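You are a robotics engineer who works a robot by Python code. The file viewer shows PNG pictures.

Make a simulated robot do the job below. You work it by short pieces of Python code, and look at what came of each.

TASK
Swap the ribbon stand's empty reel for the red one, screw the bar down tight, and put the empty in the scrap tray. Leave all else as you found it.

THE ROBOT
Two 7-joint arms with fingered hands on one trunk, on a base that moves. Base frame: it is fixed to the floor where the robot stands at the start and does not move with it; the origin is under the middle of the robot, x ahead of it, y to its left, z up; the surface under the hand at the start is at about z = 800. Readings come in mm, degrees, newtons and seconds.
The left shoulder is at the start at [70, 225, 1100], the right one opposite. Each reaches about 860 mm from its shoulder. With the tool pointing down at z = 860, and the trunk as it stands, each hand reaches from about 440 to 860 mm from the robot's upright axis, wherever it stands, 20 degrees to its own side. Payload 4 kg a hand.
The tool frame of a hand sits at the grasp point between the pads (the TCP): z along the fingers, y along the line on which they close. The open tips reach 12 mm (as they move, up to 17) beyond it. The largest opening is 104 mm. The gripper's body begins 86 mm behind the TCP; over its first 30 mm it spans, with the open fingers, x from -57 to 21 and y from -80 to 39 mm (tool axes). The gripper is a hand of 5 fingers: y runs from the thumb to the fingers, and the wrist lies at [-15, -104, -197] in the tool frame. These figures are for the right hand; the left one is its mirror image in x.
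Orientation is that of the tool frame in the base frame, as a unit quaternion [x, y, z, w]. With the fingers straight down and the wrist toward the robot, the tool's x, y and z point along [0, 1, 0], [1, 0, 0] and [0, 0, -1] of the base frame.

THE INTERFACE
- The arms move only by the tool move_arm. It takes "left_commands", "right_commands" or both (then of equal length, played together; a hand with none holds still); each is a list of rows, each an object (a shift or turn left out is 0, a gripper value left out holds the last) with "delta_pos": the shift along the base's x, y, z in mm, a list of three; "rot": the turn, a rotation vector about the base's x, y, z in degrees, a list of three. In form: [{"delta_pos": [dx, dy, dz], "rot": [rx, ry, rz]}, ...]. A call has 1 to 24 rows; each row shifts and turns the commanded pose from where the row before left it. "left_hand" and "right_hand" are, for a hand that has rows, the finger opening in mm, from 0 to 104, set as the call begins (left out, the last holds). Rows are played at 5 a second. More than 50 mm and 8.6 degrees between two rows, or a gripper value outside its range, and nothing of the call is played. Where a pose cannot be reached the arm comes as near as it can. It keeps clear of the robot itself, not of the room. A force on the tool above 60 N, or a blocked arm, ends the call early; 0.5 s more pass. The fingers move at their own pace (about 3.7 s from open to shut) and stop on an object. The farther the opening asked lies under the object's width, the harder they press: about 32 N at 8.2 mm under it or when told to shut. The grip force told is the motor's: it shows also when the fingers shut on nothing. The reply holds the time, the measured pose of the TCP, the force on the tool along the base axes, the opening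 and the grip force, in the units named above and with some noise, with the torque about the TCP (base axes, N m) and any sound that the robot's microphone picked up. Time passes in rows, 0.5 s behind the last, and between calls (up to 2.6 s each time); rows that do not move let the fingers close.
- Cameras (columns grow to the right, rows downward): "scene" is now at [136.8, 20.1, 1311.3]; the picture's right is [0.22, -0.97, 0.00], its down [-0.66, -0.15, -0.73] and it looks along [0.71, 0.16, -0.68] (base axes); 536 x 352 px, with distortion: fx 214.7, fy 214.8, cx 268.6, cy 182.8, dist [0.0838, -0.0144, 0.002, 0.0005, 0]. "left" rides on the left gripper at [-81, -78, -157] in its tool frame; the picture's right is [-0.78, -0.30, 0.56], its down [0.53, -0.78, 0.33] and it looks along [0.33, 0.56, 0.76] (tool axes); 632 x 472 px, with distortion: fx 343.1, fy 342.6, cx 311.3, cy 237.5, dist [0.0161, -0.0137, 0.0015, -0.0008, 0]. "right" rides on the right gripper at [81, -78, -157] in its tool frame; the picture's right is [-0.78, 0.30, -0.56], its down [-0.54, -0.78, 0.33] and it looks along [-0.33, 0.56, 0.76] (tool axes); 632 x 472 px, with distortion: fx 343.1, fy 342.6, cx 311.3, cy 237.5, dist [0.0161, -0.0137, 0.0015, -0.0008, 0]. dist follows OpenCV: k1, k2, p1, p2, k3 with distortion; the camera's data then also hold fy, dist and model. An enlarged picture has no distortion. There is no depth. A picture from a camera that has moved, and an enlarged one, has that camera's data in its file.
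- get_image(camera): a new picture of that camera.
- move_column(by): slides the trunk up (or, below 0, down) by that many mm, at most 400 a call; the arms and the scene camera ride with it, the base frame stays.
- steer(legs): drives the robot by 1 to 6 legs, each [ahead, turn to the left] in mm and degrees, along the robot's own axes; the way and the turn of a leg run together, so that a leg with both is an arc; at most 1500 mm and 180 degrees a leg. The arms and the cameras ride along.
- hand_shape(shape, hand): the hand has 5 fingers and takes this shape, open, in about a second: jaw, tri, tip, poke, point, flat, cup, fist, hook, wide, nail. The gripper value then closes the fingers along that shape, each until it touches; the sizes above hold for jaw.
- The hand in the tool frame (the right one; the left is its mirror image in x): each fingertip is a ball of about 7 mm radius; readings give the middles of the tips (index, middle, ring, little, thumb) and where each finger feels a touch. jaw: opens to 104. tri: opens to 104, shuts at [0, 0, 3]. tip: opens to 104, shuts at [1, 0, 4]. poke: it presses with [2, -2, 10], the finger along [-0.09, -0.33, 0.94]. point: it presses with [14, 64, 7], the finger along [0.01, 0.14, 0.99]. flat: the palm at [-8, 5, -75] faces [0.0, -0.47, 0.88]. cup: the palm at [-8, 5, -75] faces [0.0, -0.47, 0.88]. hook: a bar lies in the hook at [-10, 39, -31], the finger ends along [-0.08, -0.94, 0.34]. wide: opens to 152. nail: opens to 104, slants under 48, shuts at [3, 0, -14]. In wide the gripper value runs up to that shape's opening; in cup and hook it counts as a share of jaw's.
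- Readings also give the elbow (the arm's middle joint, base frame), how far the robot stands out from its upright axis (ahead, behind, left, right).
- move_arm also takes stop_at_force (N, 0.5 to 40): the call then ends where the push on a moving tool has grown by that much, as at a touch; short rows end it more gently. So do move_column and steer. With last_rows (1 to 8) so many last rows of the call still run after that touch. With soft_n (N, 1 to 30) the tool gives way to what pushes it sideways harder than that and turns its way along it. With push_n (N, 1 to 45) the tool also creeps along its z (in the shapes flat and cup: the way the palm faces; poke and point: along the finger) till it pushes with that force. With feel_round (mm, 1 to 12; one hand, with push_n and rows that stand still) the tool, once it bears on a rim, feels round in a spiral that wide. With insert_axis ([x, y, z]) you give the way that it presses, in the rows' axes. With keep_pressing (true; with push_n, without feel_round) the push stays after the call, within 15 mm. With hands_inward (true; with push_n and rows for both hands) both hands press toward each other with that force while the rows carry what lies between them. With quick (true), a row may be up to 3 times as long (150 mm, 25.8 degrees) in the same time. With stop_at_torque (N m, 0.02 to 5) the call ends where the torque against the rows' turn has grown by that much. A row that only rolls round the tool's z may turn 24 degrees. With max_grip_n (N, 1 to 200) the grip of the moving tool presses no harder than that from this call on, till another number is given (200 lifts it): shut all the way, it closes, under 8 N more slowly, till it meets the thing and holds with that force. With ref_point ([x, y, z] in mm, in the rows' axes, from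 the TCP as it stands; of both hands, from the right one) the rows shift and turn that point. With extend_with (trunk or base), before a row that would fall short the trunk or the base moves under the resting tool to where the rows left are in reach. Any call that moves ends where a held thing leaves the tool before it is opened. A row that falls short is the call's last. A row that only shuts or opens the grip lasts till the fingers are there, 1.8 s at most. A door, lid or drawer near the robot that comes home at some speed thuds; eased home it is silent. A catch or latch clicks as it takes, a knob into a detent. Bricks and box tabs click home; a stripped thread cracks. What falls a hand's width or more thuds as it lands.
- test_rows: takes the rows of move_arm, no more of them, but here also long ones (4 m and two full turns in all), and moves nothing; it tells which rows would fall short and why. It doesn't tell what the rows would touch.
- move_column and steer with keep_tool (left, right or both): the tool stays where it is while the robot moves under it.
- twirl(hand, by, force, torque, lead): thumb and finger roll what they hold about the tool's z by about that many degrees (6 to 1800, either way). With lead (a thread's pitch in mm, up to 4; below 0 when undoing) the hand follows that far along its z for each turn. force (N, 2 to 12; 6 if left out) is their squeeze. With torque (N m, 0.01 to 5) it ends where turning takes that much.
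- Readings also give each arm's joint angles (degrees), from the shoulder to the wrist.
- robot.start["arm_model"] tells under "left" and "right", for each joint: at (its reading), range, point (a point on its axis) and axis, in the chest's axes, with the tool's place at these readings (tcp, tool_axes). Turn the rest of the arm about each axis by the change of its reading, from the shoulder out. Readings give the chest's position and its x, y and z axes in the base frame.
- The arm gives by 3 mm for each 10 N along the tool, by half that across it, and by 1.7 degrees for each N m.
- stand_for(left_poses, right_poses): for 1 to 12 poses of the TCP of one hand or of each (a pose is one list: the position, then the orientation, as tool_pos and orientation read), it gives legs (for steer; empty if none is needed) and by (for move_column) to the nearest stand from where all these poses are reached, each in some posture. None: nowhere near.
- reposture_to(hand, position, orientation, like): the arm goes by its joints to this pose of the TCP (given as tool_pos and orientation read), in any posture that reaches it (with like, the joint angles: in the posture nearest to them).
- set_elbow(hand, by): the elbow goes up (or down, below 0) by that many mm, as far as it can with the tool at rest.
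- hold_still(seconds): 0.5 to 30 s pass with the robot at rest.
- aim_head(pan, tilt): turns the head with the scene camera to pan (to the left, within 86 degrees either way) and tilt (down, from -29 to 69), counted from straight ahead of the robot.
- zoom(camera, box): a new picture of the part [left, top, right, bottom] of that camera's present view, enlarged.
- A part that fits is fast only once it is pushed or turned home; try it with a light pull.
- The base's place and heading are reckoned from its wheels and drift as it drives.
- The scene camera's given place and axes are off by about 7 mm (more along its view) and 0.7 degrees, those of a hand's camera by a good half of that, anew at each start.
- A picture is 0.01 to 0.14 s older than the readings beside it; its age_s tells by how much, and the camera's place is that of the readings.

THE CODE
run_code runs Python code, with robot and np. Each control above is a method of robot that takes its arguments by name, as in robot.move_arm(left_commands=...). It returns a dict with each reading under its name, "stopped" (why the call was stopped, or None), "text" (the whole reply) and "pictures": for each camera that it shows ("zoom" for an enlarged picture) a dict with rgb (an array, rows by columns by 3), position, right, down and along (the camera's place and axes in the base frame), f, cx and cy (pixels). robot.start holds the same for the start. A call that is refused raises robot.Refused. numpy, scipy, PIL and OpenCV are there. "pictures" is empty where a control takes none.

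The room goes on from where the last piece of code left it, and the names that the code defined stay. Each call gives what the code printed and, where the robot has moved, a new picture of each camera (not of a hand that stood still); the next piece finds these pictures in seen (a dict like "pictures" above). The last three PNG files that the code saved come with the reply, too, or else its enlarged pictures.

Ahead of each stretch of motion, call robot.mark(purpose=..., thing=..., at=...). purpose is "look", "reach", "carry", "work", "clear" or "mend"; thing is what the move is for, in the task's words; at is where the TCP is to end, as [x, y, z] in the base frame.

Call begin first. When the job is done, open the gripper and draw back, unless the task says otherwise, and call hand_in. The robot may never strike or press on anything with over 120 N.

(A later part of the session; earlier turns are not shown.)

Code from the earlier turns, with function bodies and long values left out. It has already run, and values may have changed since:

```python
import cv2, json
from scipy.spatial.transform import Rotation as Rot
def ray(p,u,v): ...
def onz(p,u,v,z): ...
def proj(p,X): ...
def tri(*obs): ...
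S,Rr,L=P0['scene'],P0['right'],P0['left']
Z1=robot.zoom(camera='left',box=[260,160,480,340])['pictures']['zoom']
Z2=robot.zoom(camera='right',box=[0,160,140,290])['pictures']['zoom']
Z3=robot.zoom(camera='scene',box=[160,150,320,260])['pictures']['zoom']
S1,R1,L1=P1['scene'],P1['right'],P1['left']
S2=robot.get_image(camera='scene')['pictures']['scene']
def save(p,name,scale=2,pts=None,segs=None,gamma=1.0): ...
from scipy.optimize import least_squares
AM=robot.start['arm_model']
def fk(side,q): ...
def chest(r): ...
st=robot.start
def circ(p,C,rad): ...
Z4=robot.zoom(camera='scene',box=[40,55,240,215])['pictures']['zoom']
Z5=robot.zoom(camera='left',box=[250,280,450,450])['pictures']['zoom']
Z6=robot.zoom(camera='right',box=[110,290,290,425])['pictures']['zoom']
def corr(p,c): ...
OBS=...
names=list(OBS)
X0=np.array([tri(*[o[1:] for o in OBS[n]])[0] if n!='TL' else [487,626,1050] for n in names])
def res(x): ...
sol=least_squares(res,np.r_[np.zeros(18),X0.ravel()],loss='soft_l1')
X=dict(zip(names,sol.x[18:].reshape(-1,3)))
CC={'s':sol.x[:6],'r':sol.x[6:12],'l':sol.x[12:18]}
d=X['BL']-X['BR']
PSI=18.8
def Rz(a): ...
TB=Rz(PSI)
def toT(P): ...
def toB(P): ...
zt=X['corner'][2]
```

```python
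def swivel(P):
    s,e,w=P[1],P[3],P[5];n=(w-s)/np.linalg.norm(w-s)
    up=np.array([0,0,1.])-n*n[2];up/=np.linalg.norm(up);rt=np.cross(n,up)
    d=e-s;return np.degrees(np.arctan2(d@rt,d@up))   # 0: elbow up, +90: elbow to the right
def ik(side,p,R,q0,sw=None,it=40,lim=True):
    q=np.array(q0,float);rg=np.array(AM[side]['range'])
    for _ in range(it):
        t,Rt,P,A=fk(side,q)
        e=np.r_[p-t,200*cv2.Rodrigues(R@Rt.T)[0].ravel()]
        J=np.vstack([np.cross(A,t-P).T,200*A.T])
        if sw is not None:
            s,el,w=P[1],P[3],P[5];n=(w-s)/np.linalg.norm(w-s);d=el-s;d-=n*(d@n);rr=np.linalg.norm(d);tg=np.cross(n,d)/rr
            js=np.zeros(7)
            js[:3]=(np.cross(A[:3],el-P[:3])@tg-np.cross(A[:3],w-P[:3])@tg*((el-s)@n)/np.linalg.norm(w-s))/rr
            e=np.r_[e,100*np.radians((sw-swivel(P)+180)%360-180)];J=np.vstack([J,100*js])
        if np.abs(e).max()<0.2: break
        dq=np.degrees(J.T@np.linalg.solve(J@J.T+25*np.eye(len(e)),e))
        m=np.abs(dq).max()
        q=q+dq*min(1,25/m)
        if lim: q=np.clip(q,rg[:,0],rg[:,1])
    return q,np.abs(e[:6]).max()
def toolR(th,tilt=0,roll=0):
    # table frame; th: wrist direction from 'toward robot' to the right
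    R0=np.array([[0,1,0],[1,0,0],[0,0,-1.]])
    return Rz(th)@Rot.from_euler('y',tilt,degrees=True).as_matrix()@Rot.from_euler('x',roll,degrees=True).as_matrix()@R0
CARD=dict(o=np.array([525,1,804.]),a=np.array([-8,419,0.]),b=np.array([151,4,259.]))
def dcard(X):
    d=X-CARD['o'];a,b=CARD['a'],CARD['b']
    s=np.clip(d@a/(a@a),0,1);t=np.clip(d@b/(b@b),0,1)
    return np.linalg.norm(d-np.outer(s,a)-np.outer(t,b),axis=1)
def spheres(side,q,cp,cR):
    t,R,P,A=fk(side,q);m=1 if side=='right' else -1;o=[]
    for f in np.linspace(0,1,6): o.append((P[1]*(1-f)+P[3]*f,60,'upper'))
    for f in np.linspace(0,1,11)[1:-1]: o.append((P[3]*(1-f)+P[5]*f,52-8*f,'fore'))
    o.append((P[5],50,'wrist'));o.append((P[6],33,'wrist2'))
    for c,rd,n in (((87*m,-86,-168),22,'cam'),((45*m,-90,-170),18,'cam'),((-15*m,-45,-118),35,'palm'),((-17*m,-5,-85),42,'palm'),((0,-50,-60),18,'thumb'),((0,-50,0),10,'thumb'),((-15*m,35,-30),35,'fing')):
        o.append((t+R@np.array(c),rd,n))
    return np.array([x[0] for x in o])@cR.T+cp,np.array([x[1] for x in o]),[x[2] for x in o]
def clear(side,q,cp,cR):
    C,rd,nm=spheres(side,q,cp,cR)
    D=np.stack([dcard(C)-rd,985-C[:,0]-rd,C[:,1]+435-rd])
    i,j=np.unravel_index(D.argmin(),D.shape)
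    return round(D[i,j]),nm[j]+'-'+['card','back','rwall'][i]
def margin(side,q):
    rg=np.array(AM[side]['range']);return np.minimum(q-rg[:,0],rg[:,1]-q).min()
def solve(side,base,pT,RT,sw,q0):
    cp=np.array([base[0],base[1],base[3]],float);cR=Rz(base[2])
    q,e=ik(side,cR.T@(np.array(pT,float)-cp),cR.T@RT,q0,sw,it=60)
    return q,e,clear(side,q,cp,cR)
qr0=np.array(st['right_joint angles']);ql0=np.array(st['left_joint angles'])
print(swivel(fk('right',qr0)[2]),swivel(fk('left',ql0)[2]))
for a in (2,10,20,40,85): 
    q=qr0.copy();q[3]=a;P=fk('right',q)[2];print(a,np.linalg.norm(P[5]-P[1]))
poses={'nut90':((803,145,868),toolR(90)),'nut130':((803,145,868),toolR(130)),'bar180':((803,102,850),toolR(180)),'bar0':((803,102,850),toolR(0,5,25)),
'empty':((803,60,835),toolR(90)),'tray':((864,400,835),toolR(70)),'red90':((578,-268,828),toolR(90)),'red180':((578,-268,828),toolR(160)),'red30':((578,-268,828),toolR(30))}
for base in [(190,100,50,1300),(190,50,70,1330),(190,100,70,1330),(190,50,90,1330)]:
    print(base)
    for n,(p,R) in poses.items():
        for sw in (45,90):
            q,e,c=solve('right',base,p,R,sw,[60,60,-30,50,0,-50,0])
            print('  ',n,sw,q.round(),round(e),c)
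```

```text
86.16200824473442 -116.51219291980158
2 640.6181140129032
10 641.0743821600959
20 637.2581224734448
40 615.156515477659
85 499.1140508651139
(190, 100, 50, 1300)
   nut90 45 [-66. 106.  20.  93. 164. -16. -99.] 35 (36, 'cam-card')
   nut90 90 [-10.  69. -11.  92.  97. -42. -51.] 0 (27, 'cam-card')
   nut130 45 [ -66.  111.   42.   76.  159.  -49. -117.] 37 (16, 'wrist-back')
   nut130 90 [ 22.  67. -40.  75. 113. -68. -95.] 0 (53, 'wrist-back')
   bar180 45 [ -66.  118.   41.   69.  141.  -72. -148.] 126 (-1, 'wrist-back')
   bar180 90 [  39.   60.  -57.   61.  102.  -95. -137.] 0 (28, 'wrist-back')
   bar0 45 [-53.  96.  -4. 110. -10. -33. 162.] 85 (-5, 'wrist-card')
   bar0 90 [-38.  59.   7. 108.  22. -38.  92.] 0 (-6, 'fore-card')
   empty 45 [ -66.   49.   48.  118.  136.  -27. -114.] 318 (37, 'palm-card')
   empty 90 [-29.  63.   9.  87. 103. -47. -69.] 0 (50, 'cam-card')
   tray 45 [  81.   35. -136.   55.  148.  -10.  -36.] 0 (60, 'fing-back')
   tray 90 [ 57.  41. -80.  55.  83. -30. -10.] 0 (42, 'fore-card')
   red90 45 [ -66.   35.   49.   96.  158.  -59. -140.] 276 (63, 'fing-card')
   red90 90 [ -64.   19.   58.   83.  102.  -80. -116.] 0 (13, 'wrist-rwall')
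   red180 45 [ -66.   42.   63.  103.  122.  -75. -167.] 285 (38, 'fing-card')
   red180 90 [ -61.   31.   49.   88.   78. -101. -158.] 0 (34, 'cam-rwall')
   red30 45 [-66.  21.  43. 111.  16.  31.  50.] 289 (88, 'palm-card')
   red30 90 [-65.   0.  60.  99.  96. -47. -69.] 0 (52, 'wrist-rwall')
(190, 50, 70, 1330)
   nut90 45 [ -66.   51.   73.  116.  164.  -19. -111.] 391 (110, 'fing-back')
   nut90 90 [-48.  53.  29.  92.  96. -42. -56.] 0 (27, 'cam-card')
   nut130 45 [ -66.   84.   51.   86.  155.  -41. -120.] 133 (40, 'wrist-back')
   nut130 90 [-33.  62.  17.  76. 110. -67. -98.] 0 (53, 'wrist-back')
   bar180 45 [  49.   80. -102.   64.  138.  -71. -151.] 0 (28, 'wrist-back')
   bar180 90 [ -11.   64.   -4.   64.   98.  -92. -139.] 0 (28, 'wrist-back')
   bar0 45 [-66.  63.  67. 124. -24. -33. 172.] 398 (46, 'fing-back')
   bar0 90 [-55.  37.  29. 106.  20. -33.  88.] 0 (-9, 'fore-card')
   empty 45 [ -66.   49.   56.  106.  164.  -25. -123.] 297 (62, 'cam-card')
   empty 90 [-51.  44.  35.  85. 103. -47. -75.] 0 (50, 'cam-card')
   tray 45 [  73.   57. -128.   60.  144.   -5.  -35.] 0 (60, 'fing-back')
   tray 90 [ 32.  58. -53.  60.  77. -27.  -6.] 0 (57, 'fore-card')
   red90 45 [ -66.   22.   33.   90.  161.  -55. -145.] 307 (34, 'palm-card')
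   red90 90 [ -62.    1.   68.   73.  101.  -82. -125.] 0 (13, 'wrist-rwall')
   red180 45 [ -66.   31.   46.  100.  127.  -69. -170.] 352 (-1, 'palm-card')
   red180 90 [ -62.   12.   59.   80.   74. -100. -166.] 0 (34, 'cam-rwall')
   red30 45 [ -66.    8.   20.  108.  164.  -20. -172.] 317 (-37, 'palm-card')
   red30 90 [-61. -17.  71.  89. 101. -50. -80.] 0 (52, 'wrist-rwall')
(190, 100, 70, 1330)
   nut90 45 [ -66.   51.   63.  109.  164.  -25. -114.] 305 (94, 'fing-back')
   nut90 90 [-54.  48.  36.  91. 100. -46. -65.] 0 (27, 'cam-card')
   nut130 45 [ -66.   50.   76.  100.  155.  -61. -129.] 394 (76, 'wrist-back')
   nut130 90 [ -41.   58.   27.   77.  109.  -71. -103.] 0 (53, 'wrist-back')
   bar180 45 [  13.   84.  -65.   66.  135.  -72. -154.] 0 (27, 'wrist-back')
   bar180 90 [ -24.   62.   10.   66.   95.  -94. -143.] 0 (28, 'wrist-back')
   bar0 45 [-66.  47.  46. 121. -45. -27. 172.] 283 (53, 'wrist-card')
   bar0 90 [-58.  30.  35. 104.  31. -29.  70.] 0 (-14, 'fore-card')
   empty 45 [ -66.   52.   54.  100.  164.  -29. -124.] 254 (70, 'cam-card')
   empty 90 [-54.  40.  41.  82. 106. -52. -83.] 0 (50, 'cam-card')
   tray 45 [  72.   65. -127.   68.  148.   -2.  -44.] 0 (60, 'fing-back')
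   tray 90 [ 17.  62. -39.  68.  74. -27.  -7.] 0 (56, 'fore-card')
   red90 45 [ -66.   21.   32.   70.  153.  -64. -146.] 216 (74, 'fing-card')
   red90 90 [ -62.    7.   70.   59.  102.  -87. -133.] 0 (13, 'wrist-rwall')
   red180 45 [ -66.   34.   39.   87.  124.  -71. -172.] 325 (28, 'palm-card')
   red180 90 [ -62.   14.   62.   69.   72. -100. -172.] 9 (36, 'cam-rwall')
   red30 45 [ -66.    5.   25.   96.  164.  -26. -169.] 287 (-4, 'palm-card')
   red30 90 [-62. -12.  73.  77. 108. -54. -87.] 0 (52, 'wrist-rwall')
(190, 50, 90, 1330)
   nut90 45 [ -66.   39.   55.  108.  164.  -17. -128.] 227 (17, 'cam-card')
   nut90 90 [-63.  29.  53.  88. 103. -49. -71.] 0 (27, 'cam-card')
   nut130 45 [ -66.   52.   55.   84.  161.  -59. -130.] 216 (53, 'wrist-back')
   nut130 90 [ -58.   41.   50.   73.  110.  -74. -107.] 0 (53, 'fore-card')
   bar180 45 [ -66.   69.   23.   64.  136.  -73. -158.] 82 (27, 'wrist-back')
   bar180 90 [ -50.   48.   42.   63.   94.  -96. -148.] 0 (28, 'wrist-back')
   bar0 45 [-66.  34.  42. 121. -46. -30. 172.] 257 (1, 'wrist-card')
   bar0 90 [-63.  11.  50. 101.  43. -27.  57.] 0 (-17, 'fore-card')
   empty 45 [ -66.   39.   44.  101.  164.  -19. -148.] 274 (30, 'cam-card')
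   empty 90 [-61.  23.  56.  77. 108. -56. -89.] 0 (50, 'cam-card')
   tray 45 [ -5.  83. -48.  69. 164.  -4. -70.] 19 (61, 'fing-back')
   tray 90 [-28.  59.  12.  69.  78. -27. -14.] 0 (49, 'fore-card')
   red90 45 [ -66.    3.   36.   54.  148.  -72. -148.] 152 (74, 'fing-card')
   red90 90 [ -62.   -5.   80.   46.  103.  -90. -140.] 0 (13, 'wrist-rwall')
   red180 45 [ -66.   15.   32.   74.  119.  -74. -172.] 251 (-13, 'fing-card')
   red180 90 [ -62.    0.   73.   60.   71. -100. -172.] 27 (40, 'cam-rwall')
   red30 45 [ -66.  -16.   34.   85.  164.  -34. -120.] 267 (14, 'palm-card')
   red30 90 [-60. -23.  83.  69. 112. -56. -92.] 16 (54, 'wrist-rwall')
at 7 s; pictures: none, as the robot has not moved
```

```python
poses={'nut100':((803,145,868),toolR(100)),'bar180':((803,102,850),toolR(180)),'park180':((680,-130,810),toolR(180)),'nutpark':((740,-80,810),toolR(100)),
'tray':((858,405,830),toolR(90)),'red60':((578,-268,828),toolR(60)),'red90':((578,-268,828),toolR(90)),'pin60':((803,60,835),toolR(60))}
for base in [(185,110,35,1320),(185,140,35,1320),(185,110,45,1320),(185,140,45,1320),(185,170,25,1300)]:
    print(base)
    for n,(p,R) in poses.items():
        for sw in (75,110):
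            q,e,c=solve('right',base,p,R,sw,[10,50,-10,80,-90,50,100])
            print('  ',n,sw,q.round(),round(e),c)
```

```text
(185, 110, 35, 1320)
   nut100 75 [ 62.  58. -94.  74. -55.  40. 105.] 0 (41, 'cam-card')
   nut100 110 [ 30.  49. -39.  74. -89.  60. 114.] 0 (40, 'fore-card')
   bar180 75 [ 65.  35. -97.  37. -64.  92.  31.] 0 (28, 'wrist-back')
   bar180 110 [ 53.  32. -57.  37. -97. 103.  33.] 0 (27, 'fore-card')
   park180 75 [ 14.  69. -49.  78. -84.  85.  31.] 0 (106, 'palm-card')
   park180 110 [  -5.   50.   -5.   78. -111.  107.   28.] 0 (106, 'palm-card')
   nutpark 75 [ -8.  69. -25.  76. -58.  51.  79.] 0 (91, 'upper-rwall')
   nutpark 110 [-14.  49.   8.  76. -89.  72.  86.] 0 (117, 'upper-rwall')
   tray 75 [ 69.   5. -42.   2. -97.  40. 101.] 82 (-3, 'fing-back')
   tray 110 [  61.    8.   19.    9. -164.   46.  110.] 140 (-12, 'fing-back')
   red60 75 [-66.  36.  39.  92. -65.  46.  86.] 28 (29, 'wrist-rwall')
   red60 110 [-48.  18.  56.  92. -93.  73.  92.] 0 (19, 'wrist-rwall')
   red90 75 [-65.  44.  37.  85. -66.  64.  66.] 0 (13, 'wrist-rwall')
   red90 110 [-45.  27.  52.  85. -93.  88.  70.] 0 (13, 'wrist-rwall')
   pin60 75 [  32.   70.  -70.   89. -103.   19.  171.] 0 (16, 'cam-card')
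   pin60 110 [   0.   52.  -15.   89. -114.   43.  155.] 0 (16, 'cam-card')
(185, 140, 35, 1320)
   nut100 75 [ 58.  61. -90.  75. -55.  41. 102.] 0 (41, 'cam-card')
   nut100 110 [ 25.  51. -34.  75. -88.  62. 111.] 0 (32, 'fore-card')
   bar180 75 [ 64.  40. -96.  41. -65.  91.  31.] 0 (28, 'wrist-back')
   bar180 110 [ 49.  37. -54.  41. -98. 104.  33.] 0 (23, 'fore-card')
   park180 75 [  6.  69. -40.  76. -85.  86.  27.] 0 (106, 'palm-card')
   park180 110 [  -8.   50.    1.   76. -113.  108.   23.] 0 (106, 'palm-card')
   nutpark 75 [-14.  69. -18.  73. -57.  54.  75.] 0 (114, 'upper-rwall')
   nutpark 110 [-16.  49.  12.  73. -88.  75.  82.] 0 (135, 'palm-card')
   tray 75 [  60.    9.  -13.    4. -128.   48.  106.] 77 (26, 'fore-card')
   tray 110 [  61.    8. -130.    9.  -11.   48.  105.] 64 (-7, 'fore-card')
   red60 75 [-66.  36.  41.  86. -62.  51.  81.] 20 (26, 'wrist-rwall')
   red60 110 [-48.  21.  58.  86. -91.  75.  88.] 0 (19, 'wrist-rwall')
   red90 75 [-64.  44.  38.  79. -65.  68.  61.] 0 (13, 'wrist-rwall')
   red90 110 [-45.  29.  54.  79. -92.  90.  66.] 0 (13, 'wrist-rwall')
   pin60 75 [ 22.  72. -58.  88. -95.  20. 160.] 0 (16, 'cam-card')
   pin60 110 [  -5.   51.   -8.   88. -111.   44.  149.] 0 (16, 'cam-card')
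(185, 110, 45, 1320)
   nut100 75 [ 39.  72. -71.  81. -59.  39. 106.] 0 (41, 'cam-card')
   nut100 110 [  6.  55. -14.  81. -90.  61. 114.] 0 (38, 'fore-card')
   bar180 75 [ 58.  53. -88.  52. -66.  88.  36.] 0 (28, 'wrist-back')
   bar180 110 [ 37.  47. -40.  52. -97. 103.  38.] 0 (25, 'fore-card')
   park180 75 [-29.  67.  -4.  81. -87.  85.  29.] 0 (106, 'palm-card')
   park180 110 [ -24.   45.   19.   81. -114.  108.   25.] 0 (106, 'palm-card')
   nutpark 75 [-42.  62.  11.  78. -60.  53.  77.] 0 (107, 'upper-rwall')
   nutpark 110 [-30.  42.  29.  78. -90.  75.  83.] 0 (135, 'palm-card')
   tray 75 [ 64.  21. -99.  21. -39.  41. 106.] 0 (38, 'fore-card')
   tray 110 [ 57.  20. -63.  21. -77.  46. 111.] 0 (23, 'fore-card')
   red60 75 [-66.  24.  45.  88. -61.  51.  79.] 55 (43, 'wrist-rwall')
   red60 110 [-50.  10.  67.  87. -91.  77.  86.] 0 (19, 'wrist-rwall')
   red90 75 [-66.  32.  44.  80. -65.  68.  60.] 27 (24, 'wrist-rwall')
   red90 110 [-49.  19.  64.  80. -93.  91.  64.] 0 (13, 'wrist-rwall')
   pin60 75 [ -19.   72.  -17.   93. -103.   19.  166.] 0 (16, 'cam-card')
   pin60 110 [ -22.   48.   11.   93. -113.   44.  151.] 0 (16, 'cam-card')
(185, 140, 45, 1320)
   nut100 75 [ 28.  74. -59.  82. -58.  41. 102.] 0 (41, 'cam-card')
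   nut100 110 [  0.  55.  -6.  82. -89.  63. 110.] 0 (29, 'fore-card')
   bar180 75 [ 55.  57. -85.  54. -67.  88.  35.] 0 (28, 'wrist-back')
   bar180 110 [ 33.  49. -35.  54. -98. 105.  37.] 0 (19, 'fore-card')
   park180 75 [-34.  65.   2.  78. -89.  87.  24.] 0 (106, 'palm-card')
   park180 110 [ -26.   44.   23.   78. -116.  109.   20.] 0 (102, 'fore-card')
   nutpark 75 [-44.  61.  15.  74. -59.  57.  72.] 0 (133, 'upper-rwall')
   nutpark 110 [-31.  42.  33.  74. -89.  78.  79.] 0 (135, 'palm-card')
   tray 75 [ 64.  30. -98.  34. -44.  36. 111.] 0 (52, 'fore-card')
   tray 110 [ 52.  28. -59.  34. -83.  46. 118.] 0 (18, 'fore-card')
   red60 75 [-66.  25.  47.  81. -59.  55.  75.] 45 (39, 'wrist-rwall')
   red60 110 [-50.  13.  69.  80. -90.  79.  82.] 0 (19, 'wrist-rwall')
   red90 75 [-66.  33.  46.  73. -64.  72.  55.] 16 (19, 'wrist-rwall')
   red90 110 [-49.  22.  66.  73. -93.  93.  60.] 0 (13, 'wrist-rwall')
   pin60 75 [-30.  70.  -5.  92. -93.  20. 154.] 0 (16, 'cam-card')
   pin60 110 [ -26.   46.   17.   92. -109.   46.  145.] 0 (16, 'cam-card')
(185, 170, 25, 1300)
   nut100 75 [  69.   51. -100.   70.  -52.   46.  100.] 0 (41, 'cam-card')
   nut100 110 [ 41.  46. -49.  70. -85.  65. 109.] 0 (23, 'fore-card')
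   bar180 75 [  68.   26. -101.   29.  -65.   97.   25.] 0 (28, 'wrist-back')
   bar180 110 [ 59.  24. -63.  29. -99. 105.  26.] 0 (19, 'fore-card')
   park180 75 [ 38.  66. -71.  72. -83.  89.  25.] 0 (106, 'palm-card')
   park180 110 [  11.   52.  -19.   72. -111.  110.   23.] 0 (106, 'palm-card')
   nutpark 75 [ 23.  69. -55.  70. -55.  57.  75.] 0 (122, 'upper-rwall')
   nutpark 110 [  3.  53.  -7.  70. -86.  76.  83.] 0 (135, 'palm-card')
   tray 75 [ 71.  -1. -54.   2. -87.  44.  98.] 91 (13, 'fing-back')
   tray 110 [  68.    4.   -8.    2. -138.   45.  106.] 118 (-17, 'fing-back')
   red60 75 [-65.  49.  38.  86. -61.  51.  85.] 0 (19, 'wrist-rwall')
   red60 110 [-44.  32.  50.  86. -89.  75.  92.] 0 (19, 'wrist-rwall')
   red90 75 [-59.  57.  32.  78. -62.  68.  63.] 0 (13, 'wrist-rwall')
   red90 110 [-39.  40.  45.  78. -90.  90.  69.] 0 (13, 'wrist-rwall')
   pin60 75 [ 51.  65. -86.  85. -86.  22. 153.] 0 (16, 'cam-card')
   pin60 110 [  14.   52.  -27.   85. -107.   46.  148.] 0 (16, 'cam-card')
at 7 s; pictures: none, as the robot has not moved
```

```python
robot.mark(purpose="look",thing="room on the left before driving",at=[561,45,1425])
r=robot.aim_head(pan=85,tilt=25)
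def drive(p,legs):
    x,y,h=p
    for a,t in legs:
        for k in range(100):
            h+=t/200;x+=a/100*np.cos(np.radians(h));y+=a/100*np.sin(np.radians(h));h+=t/200
    return np.array([x,y,h])
goal=np.r_[toB([185,140,0])[:2],45+PSI]
s=least_squares(lambda v:drive(r['robot x, y, heading'],[[50,v[0]],[v[1],v[2]]])-goal,[55,180,10]);print(goal,s.x,s.fun)
```

```text
[130.01291579 192.15005003  63.8       ] [ 60.21364772 188.26264431   3.78635228] [-5.43309397e-10 -6.04018169e-10  6.50572929e-11]
at 9 s; pictures: scene
```

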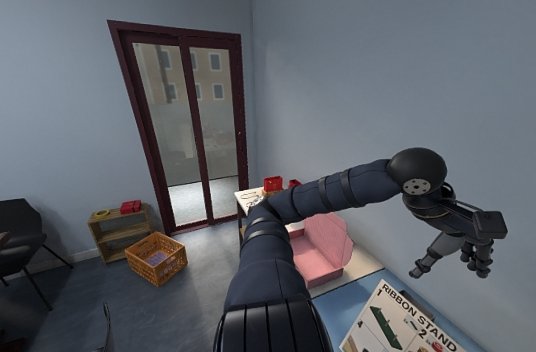

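```python
def brief(r,side='right'):
    global LAST
    LAST=r
    p=np.array(r[side+'_tool_pos']);R=Rot.from_quat(r[side+'_orientation']).as_matrix();RT=TB.T@R
    cp,cR=chest(r);q=np.array(r[side+'_joint angles'])
    print('t',r['clock'],'stop',r['stopped'],'| T',toT(p).round(1),'th',round(np.degrees(np.arctan2(RT[1,1],RT[0,1]))%360,1),'z',RT[:,2].round(3),'| F',toT(r[side+'_ft_force']).round(1),'M',toT(r[side+'_moment']).round(2),'w',r[side+'_gripper_width'],'g',r[side+'_gripper_force'])
    print('   q',q,'sw',round(swivel(fk(side,q)[2])),'clr',clear(side,q,toT(cp),TB.T@cR),'chest',toT(cp).round(1))
robot.mark(purpose="reach",thing="ribbon stand",at=[338,715,1425])
r=robot.steer(legs=[[50,60],[188,4]])
brief(r)
r=robot.aim_head(pan=-50,tilt=55)
print(r['text'])
```

```text
t 14.0 stop None | T [ 539.   580.6 1423.4] th 46.2 z [-0.003 -0.001 -1.   ] | F [ 0.3  0.9 -0.3] M [ 0.02 -0.02  0.  ] w 104.0 g 0.1
   q [ 108.8    9.8  -81.5   85.2 -108.3   93.5 -106.5] sw 86 clr (291, 'upper-back') chest [ 182.3  142.  1438.6]
clock: 16.6
left_tool_pos: [-48.9, 727.2, 1357.6]
left_orientation: [0.217, 0.976, 0.0, 0.0]
left_ft_force: [1.0, 0.9, 0.0]
left_moment: [0.01, 0.01, -0.01]
left_gripper_width: 103.5
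left_gripper_force: 0.0
left_shape: jaw
left_fingertips: [[-6.7, 58.1, 2.7], [10.8, 59.1, 3.6], [27.4, 59.9, -0.4], [42.2, 57.3, -19.3], [-0.3, -58.7, 2.5]]
left_joint angles: [5.3, 79.3, 26.8, 128.3, 79.6, -91.5, 32.9]
left_elbow: [-332.6, 507.9, 1385.5]
right_tool_pos: [321.7, 721.1, 1425.5]
right_orientation: [0.216, 0.976, 0.0, -0.001]
right_ft_force: [-1.0, 0.2, -0.7]
right_moment: [0.0, -0.01, 0.01]
right_gripper_width: 104.0
right_gripper_force: 0.1
right_shape: jaw
right_fingertips: [[5.7, 57.4, 2.9], [-9.6, 58.8, 5.0], [-28.1, 59.6, 0.2], [-42.9, 57.1, -18.8], [0.3, -58.6, 2.3]]
right_joint angles: [108.8, 9.8, -81.5, 85.3, -108.3, 93.6, -106.5]
right_elbow: [524.3, 426.4, 1549.9]
trunk travel left (down, up): [-935.0, 5.0]
robot x, y, heading: [127.8, 194.4, 65.3]
stands out: [638.0, 270.0, 624.0, 326.0]
chest position: [124.6, 192.5, 1439.2]
chest axes: [[0.4229, 0.9062, -0.0002], [-0.9062, 0.4229, -0.0002], [-0.0001, 0.0003, 1.0]]
head pan, tilt: [-50.0, 54.9]
at 17 s; pictures: scene, right, left
```

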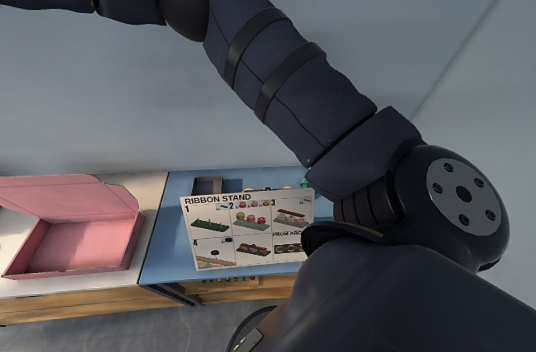

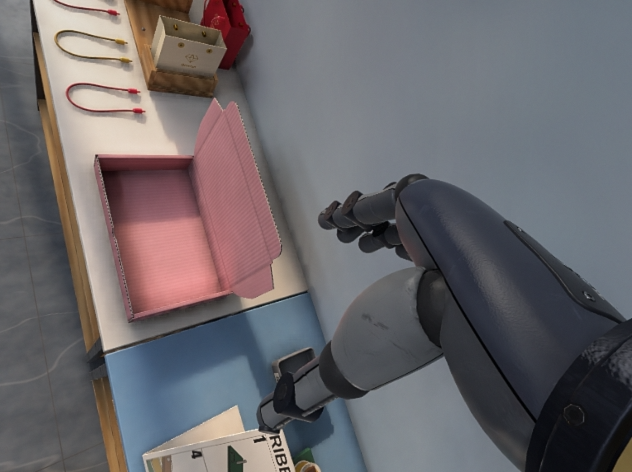

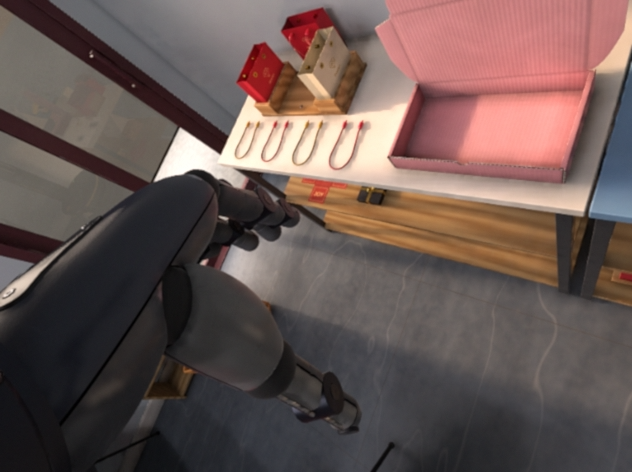

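```python
P3=dict(seen);S3,R3=P3['scene'],P3['right']
Z7=robot.zoom(camera='scene',box=[160,165,330,277])['pictures']['zoom']
Z8=robot.zoom(camera='right',box=[90,270,360,471])['pictures']['zoom']
pts=np.array([X[n] for n in names]+[toB([994,616,794]),toB([494,618,794])])
save(corr(Z7,CC['s']),'a.png',pts=pts);save(corr(Z8,CC['r']),'b.png',pts=pts)
cp,cR=chest(r);cpT=toT(cp);cRT=TB.T@cR;hd=np.degrees(np.arctan2(cRT[1,0],cRT[0,0]))
base=(cpT[0],cpT[1],hd,cpT[2]);print(base)
q1,e,c=solve('right',base,(790,170,1150),toolR(100),90,[10,50,-10,80,-90,50,100]);print(q1.round(),e,c)
q0=np.array(r['right_joint angles'])
for f in np.linspace(0,1,11):
    q=q0+(q1-q0)*f;t=fk('right',q)[0];print((cRT@t+cpT).round(),clear('right',q,cpT,cRT))
```

```text
(np.float64(179.98864414228913), np.float64(142.07567694654986), np.float64(46.182760392853126), np.float64(1439.1999999999998))
[ -3.  82.  -6. 100. -70.  57. 127.] 0.0051633450157983415 (112, 'wrist-back')
[ 536.  578. 1425.] (293, 'upper-back')
[ 549.  579. 1388.] (258, 'upper-back')
[ 579.  573. 1356.] (235, 'upper-back')
[ 625.  555. 1321.] (219, 'cam-back')
[ 678.  518. 1278.] (146, 'cam-back')
[ 728.  464. 1230.] (117, 'cam-back')
[ 765.  395. 1187.] (106, 'fing-card')
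[ 788.  322. 1155.] (101, 'fing-card')
[ 797.  254. 1139.] (108, 'fing-card')
[ 797.  201. 1139.] (112, 'wrist-back')
[ 790.  170. 1150.] (112, 'wrist-back')
at 17 s; pictures: a.png, b.png
```

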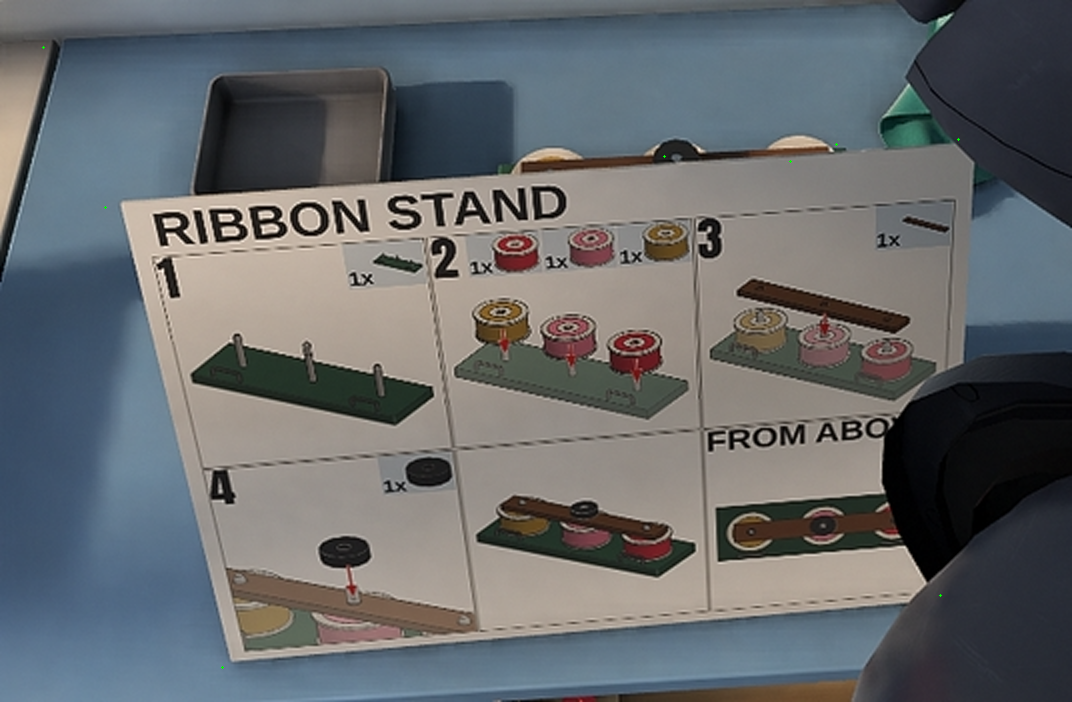

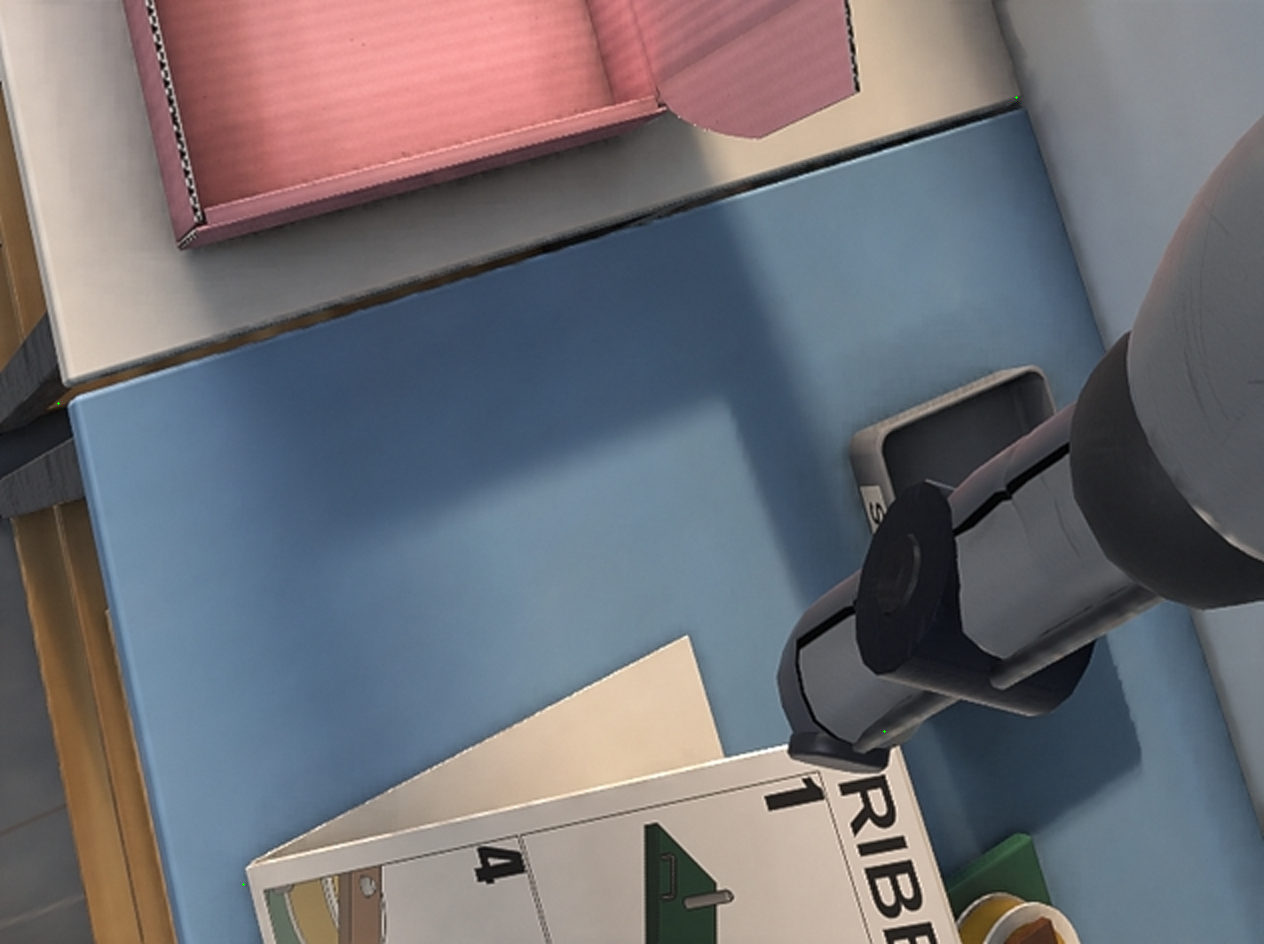

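```python
pT=np.array([800,135,1180.]);RT=toolR(105)
q1,e,c=solve('right',base,pT,RT,88,[10,50,-10,80,-90,50,100]);print(q1.round(),e,c)
robot.mark(purpose="reach",thing="nut on the bar",at=toB(pT).tolist())
r=robot.reposture_to(hand='right',position=toB(pT).tolist(),orientation=Rot.from_matrix(TB@RT).as_quat().tolist(),like=q1.tolist())
brief(r)
```

```text
[-34.  85.  27.  97. -62.  64. 116.] 0.011021033020050502 (94, 'wrist-back')
t 21.6 stop None | T [ 799.9  135.4 1180.9] th 104.7 z [ 0.004 -0.004 -1.   ] | F [-0.5  0.6 -0.1] M [0.04 0.02 0.01] w 104.0 g 0.0
   q [-31.7  84.6  25.4  97.4 -63.1  64.2 117.3] sw 89 clr (96, 'wrist-back') chest [ 180.   141.8 1438.7]
at 22 s; pictures: scene, right
```

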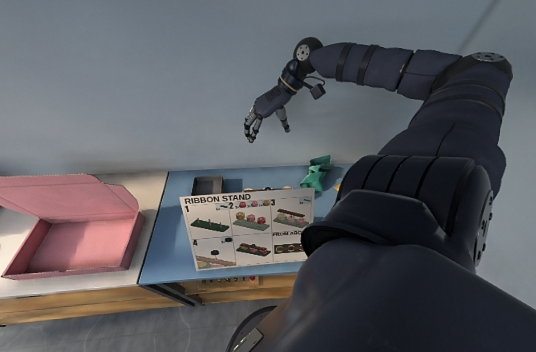

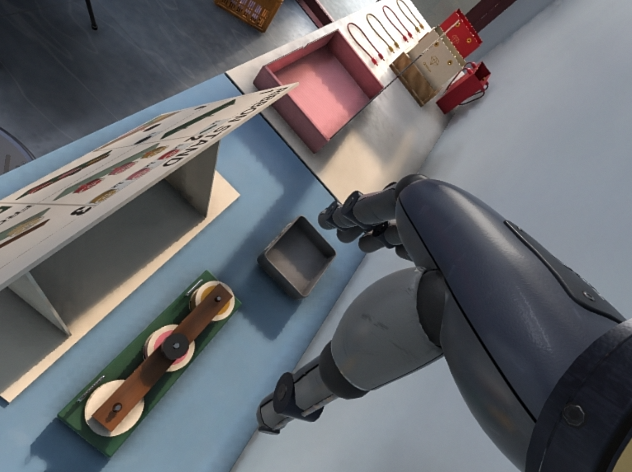

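```python
ps=[robot.get_image(camera='right') for i in range(6)]
print(ps[0].keys())
for p in ps:
    p=p['pictures']['right'];print(p['position'],p['along'],p['right'])
A0=ps[0]['pictures']['right']
A0z=robot.zoom(camera='right',box=[20,262,290,464])['pictures']['zoom']
print(A0z['position'],A0z['along'])
save(A0z,'a.png');save(A0,'b.png')
```

```text
dict_keys(['stopped', 'text', 'taken', 'pictures'])
[ 686.6  276.5 1337. ] [-0.0274  0.6459 -0.7629] [0.4803 0.6779 0.5566]
[ 686.6  276.5 1337. ] [-0.0274  0.6459 -0.7629] [0.4803 0.6779 0.5566]
[ 686.6  276.5 1337. ] [-0.0274  0.6459 -0.7629] [0.4803 0.6779 0.5566]
[ 686.6  276.5 1337. ] [-0.0274  0.6459 -0.7629] [0.4803 0.6779 0.5566]
[ 686.6  276.5 1337. ] [-0.0274  0.6459 -0.7629] [0.4803 0.6779 0.5566]
[ 686.6  276.5 1337. ] [-0.0274  0.6459 -0.7629] [0.4803 0.6779 0.5566]
[ 686.6  276.5 1337. ] [-0.0274  0.6459 -0.7629]
at 22 s; pictures: a.png, b.png
```

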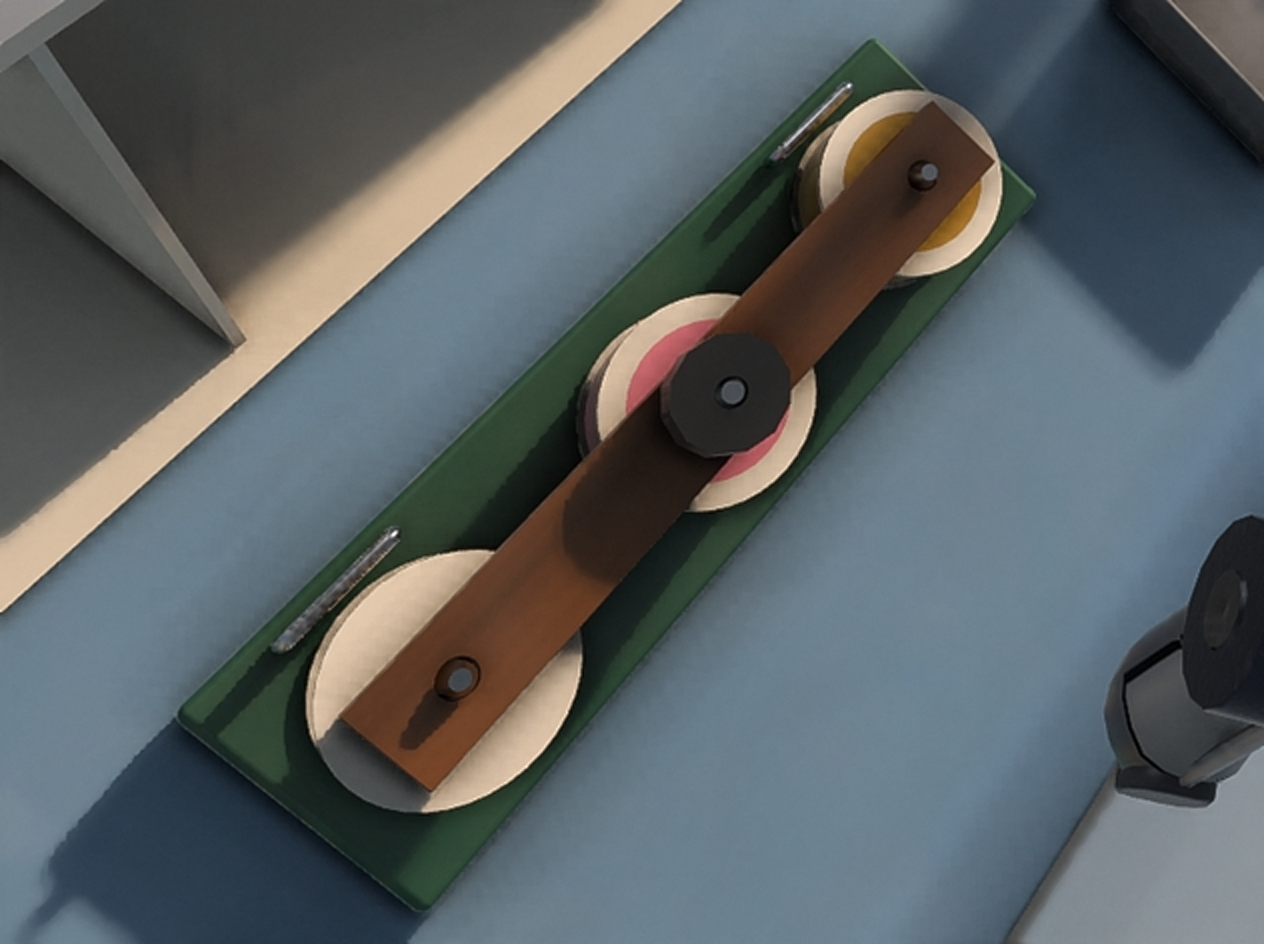

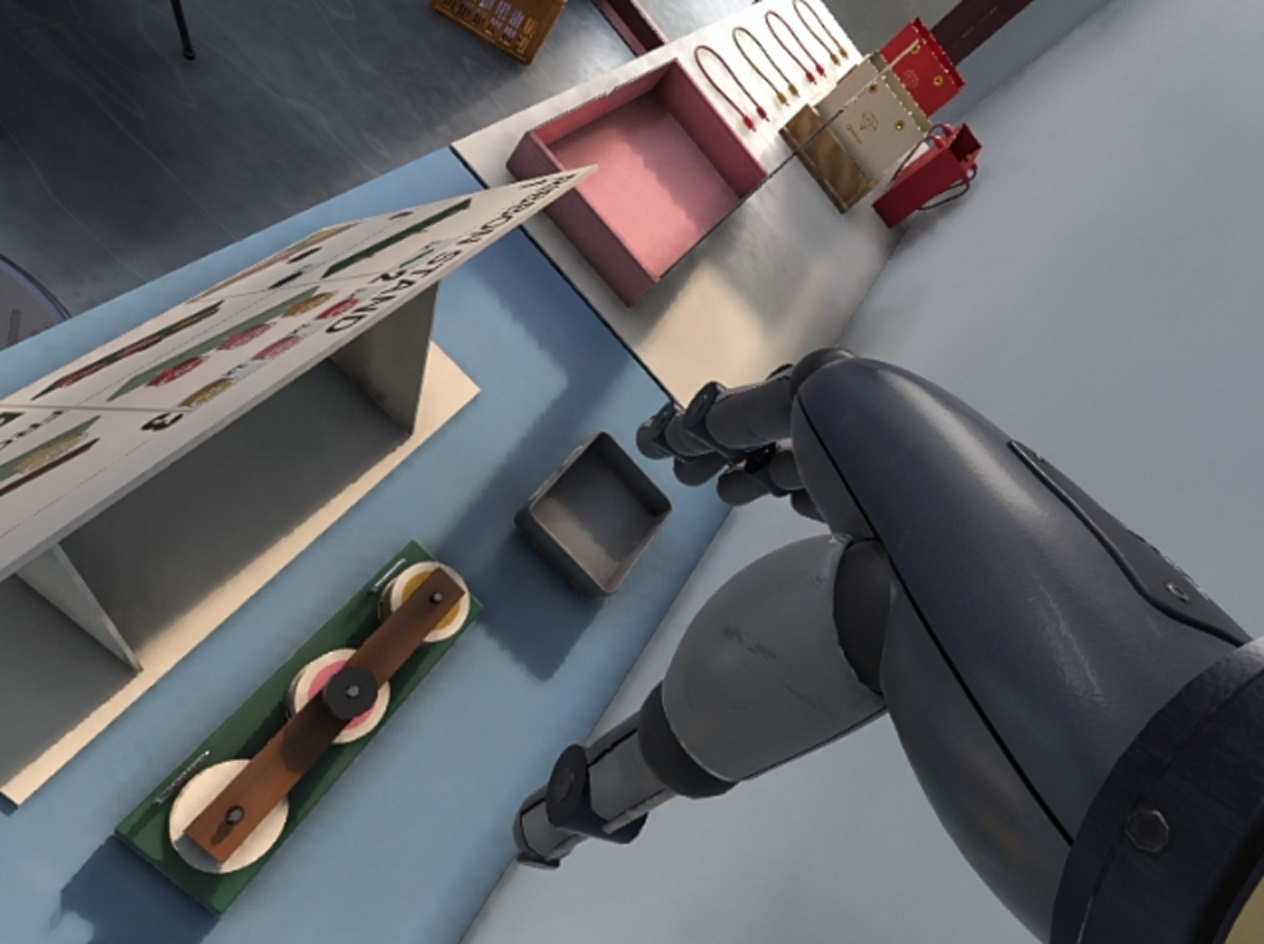

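```python
robot.mark(purpose="reach",thing="nut on the bar",at=toB([800,135,1065]).tolist())
r=robot.hand_shape(shape='tip',hand='right')
r=robot.move_column(by=-115)
brief(r);print(r['right_fingertips'])
def zoomat(PT,w=160,cam='right'):
    p=robot.get_image(camera=cam)['pictures'][cam]
    c=proj(corr(p,CC[cam[0]]),toB(PT))[0];H,W=p['rgb'].shape[:2];h=w*H/W
    x0=int(np.clip(c[0]-w/2,0,W-w));y0=int(np.clip(c[1]-h/2,0,H-h-1))
    return robot.zoom(camera=cam,box=[x0,y0,x0+w,int(round(y0+h))])['pictures']['zoom']
A1=robot.get_image(camera='right')['pictures']['right']
A1z=zoomat([803,120,850],310)
save(A1z,'a.png');save(A1,'b.png')
```

```text
t 24.6 stop None | T [ 800.5  135.  1065.2] th 104.9 z [ 0.004 -0.004 -1.   ] | F [ 0.2 -0.1 -0.2] M [ 0.   -0.02 -0.04] w 104.1 g 0.2
   q [-31.9  84.7  25.6  97.3 -63.   64.2 117. ] sw 89 clr (94, 'wrist-back') chest [ 181.6  141.4 1323.4]
[[-0.5, 58.1, 2.4], [-9.0, -4.0, -46.5], [-25.1, -6.8, -55.9], [-37.5, -7.9, -61.5], [-0.1, -59.6, 1.6]]
at 25 s; pictures: scene, right, left, a.png, b.png
```

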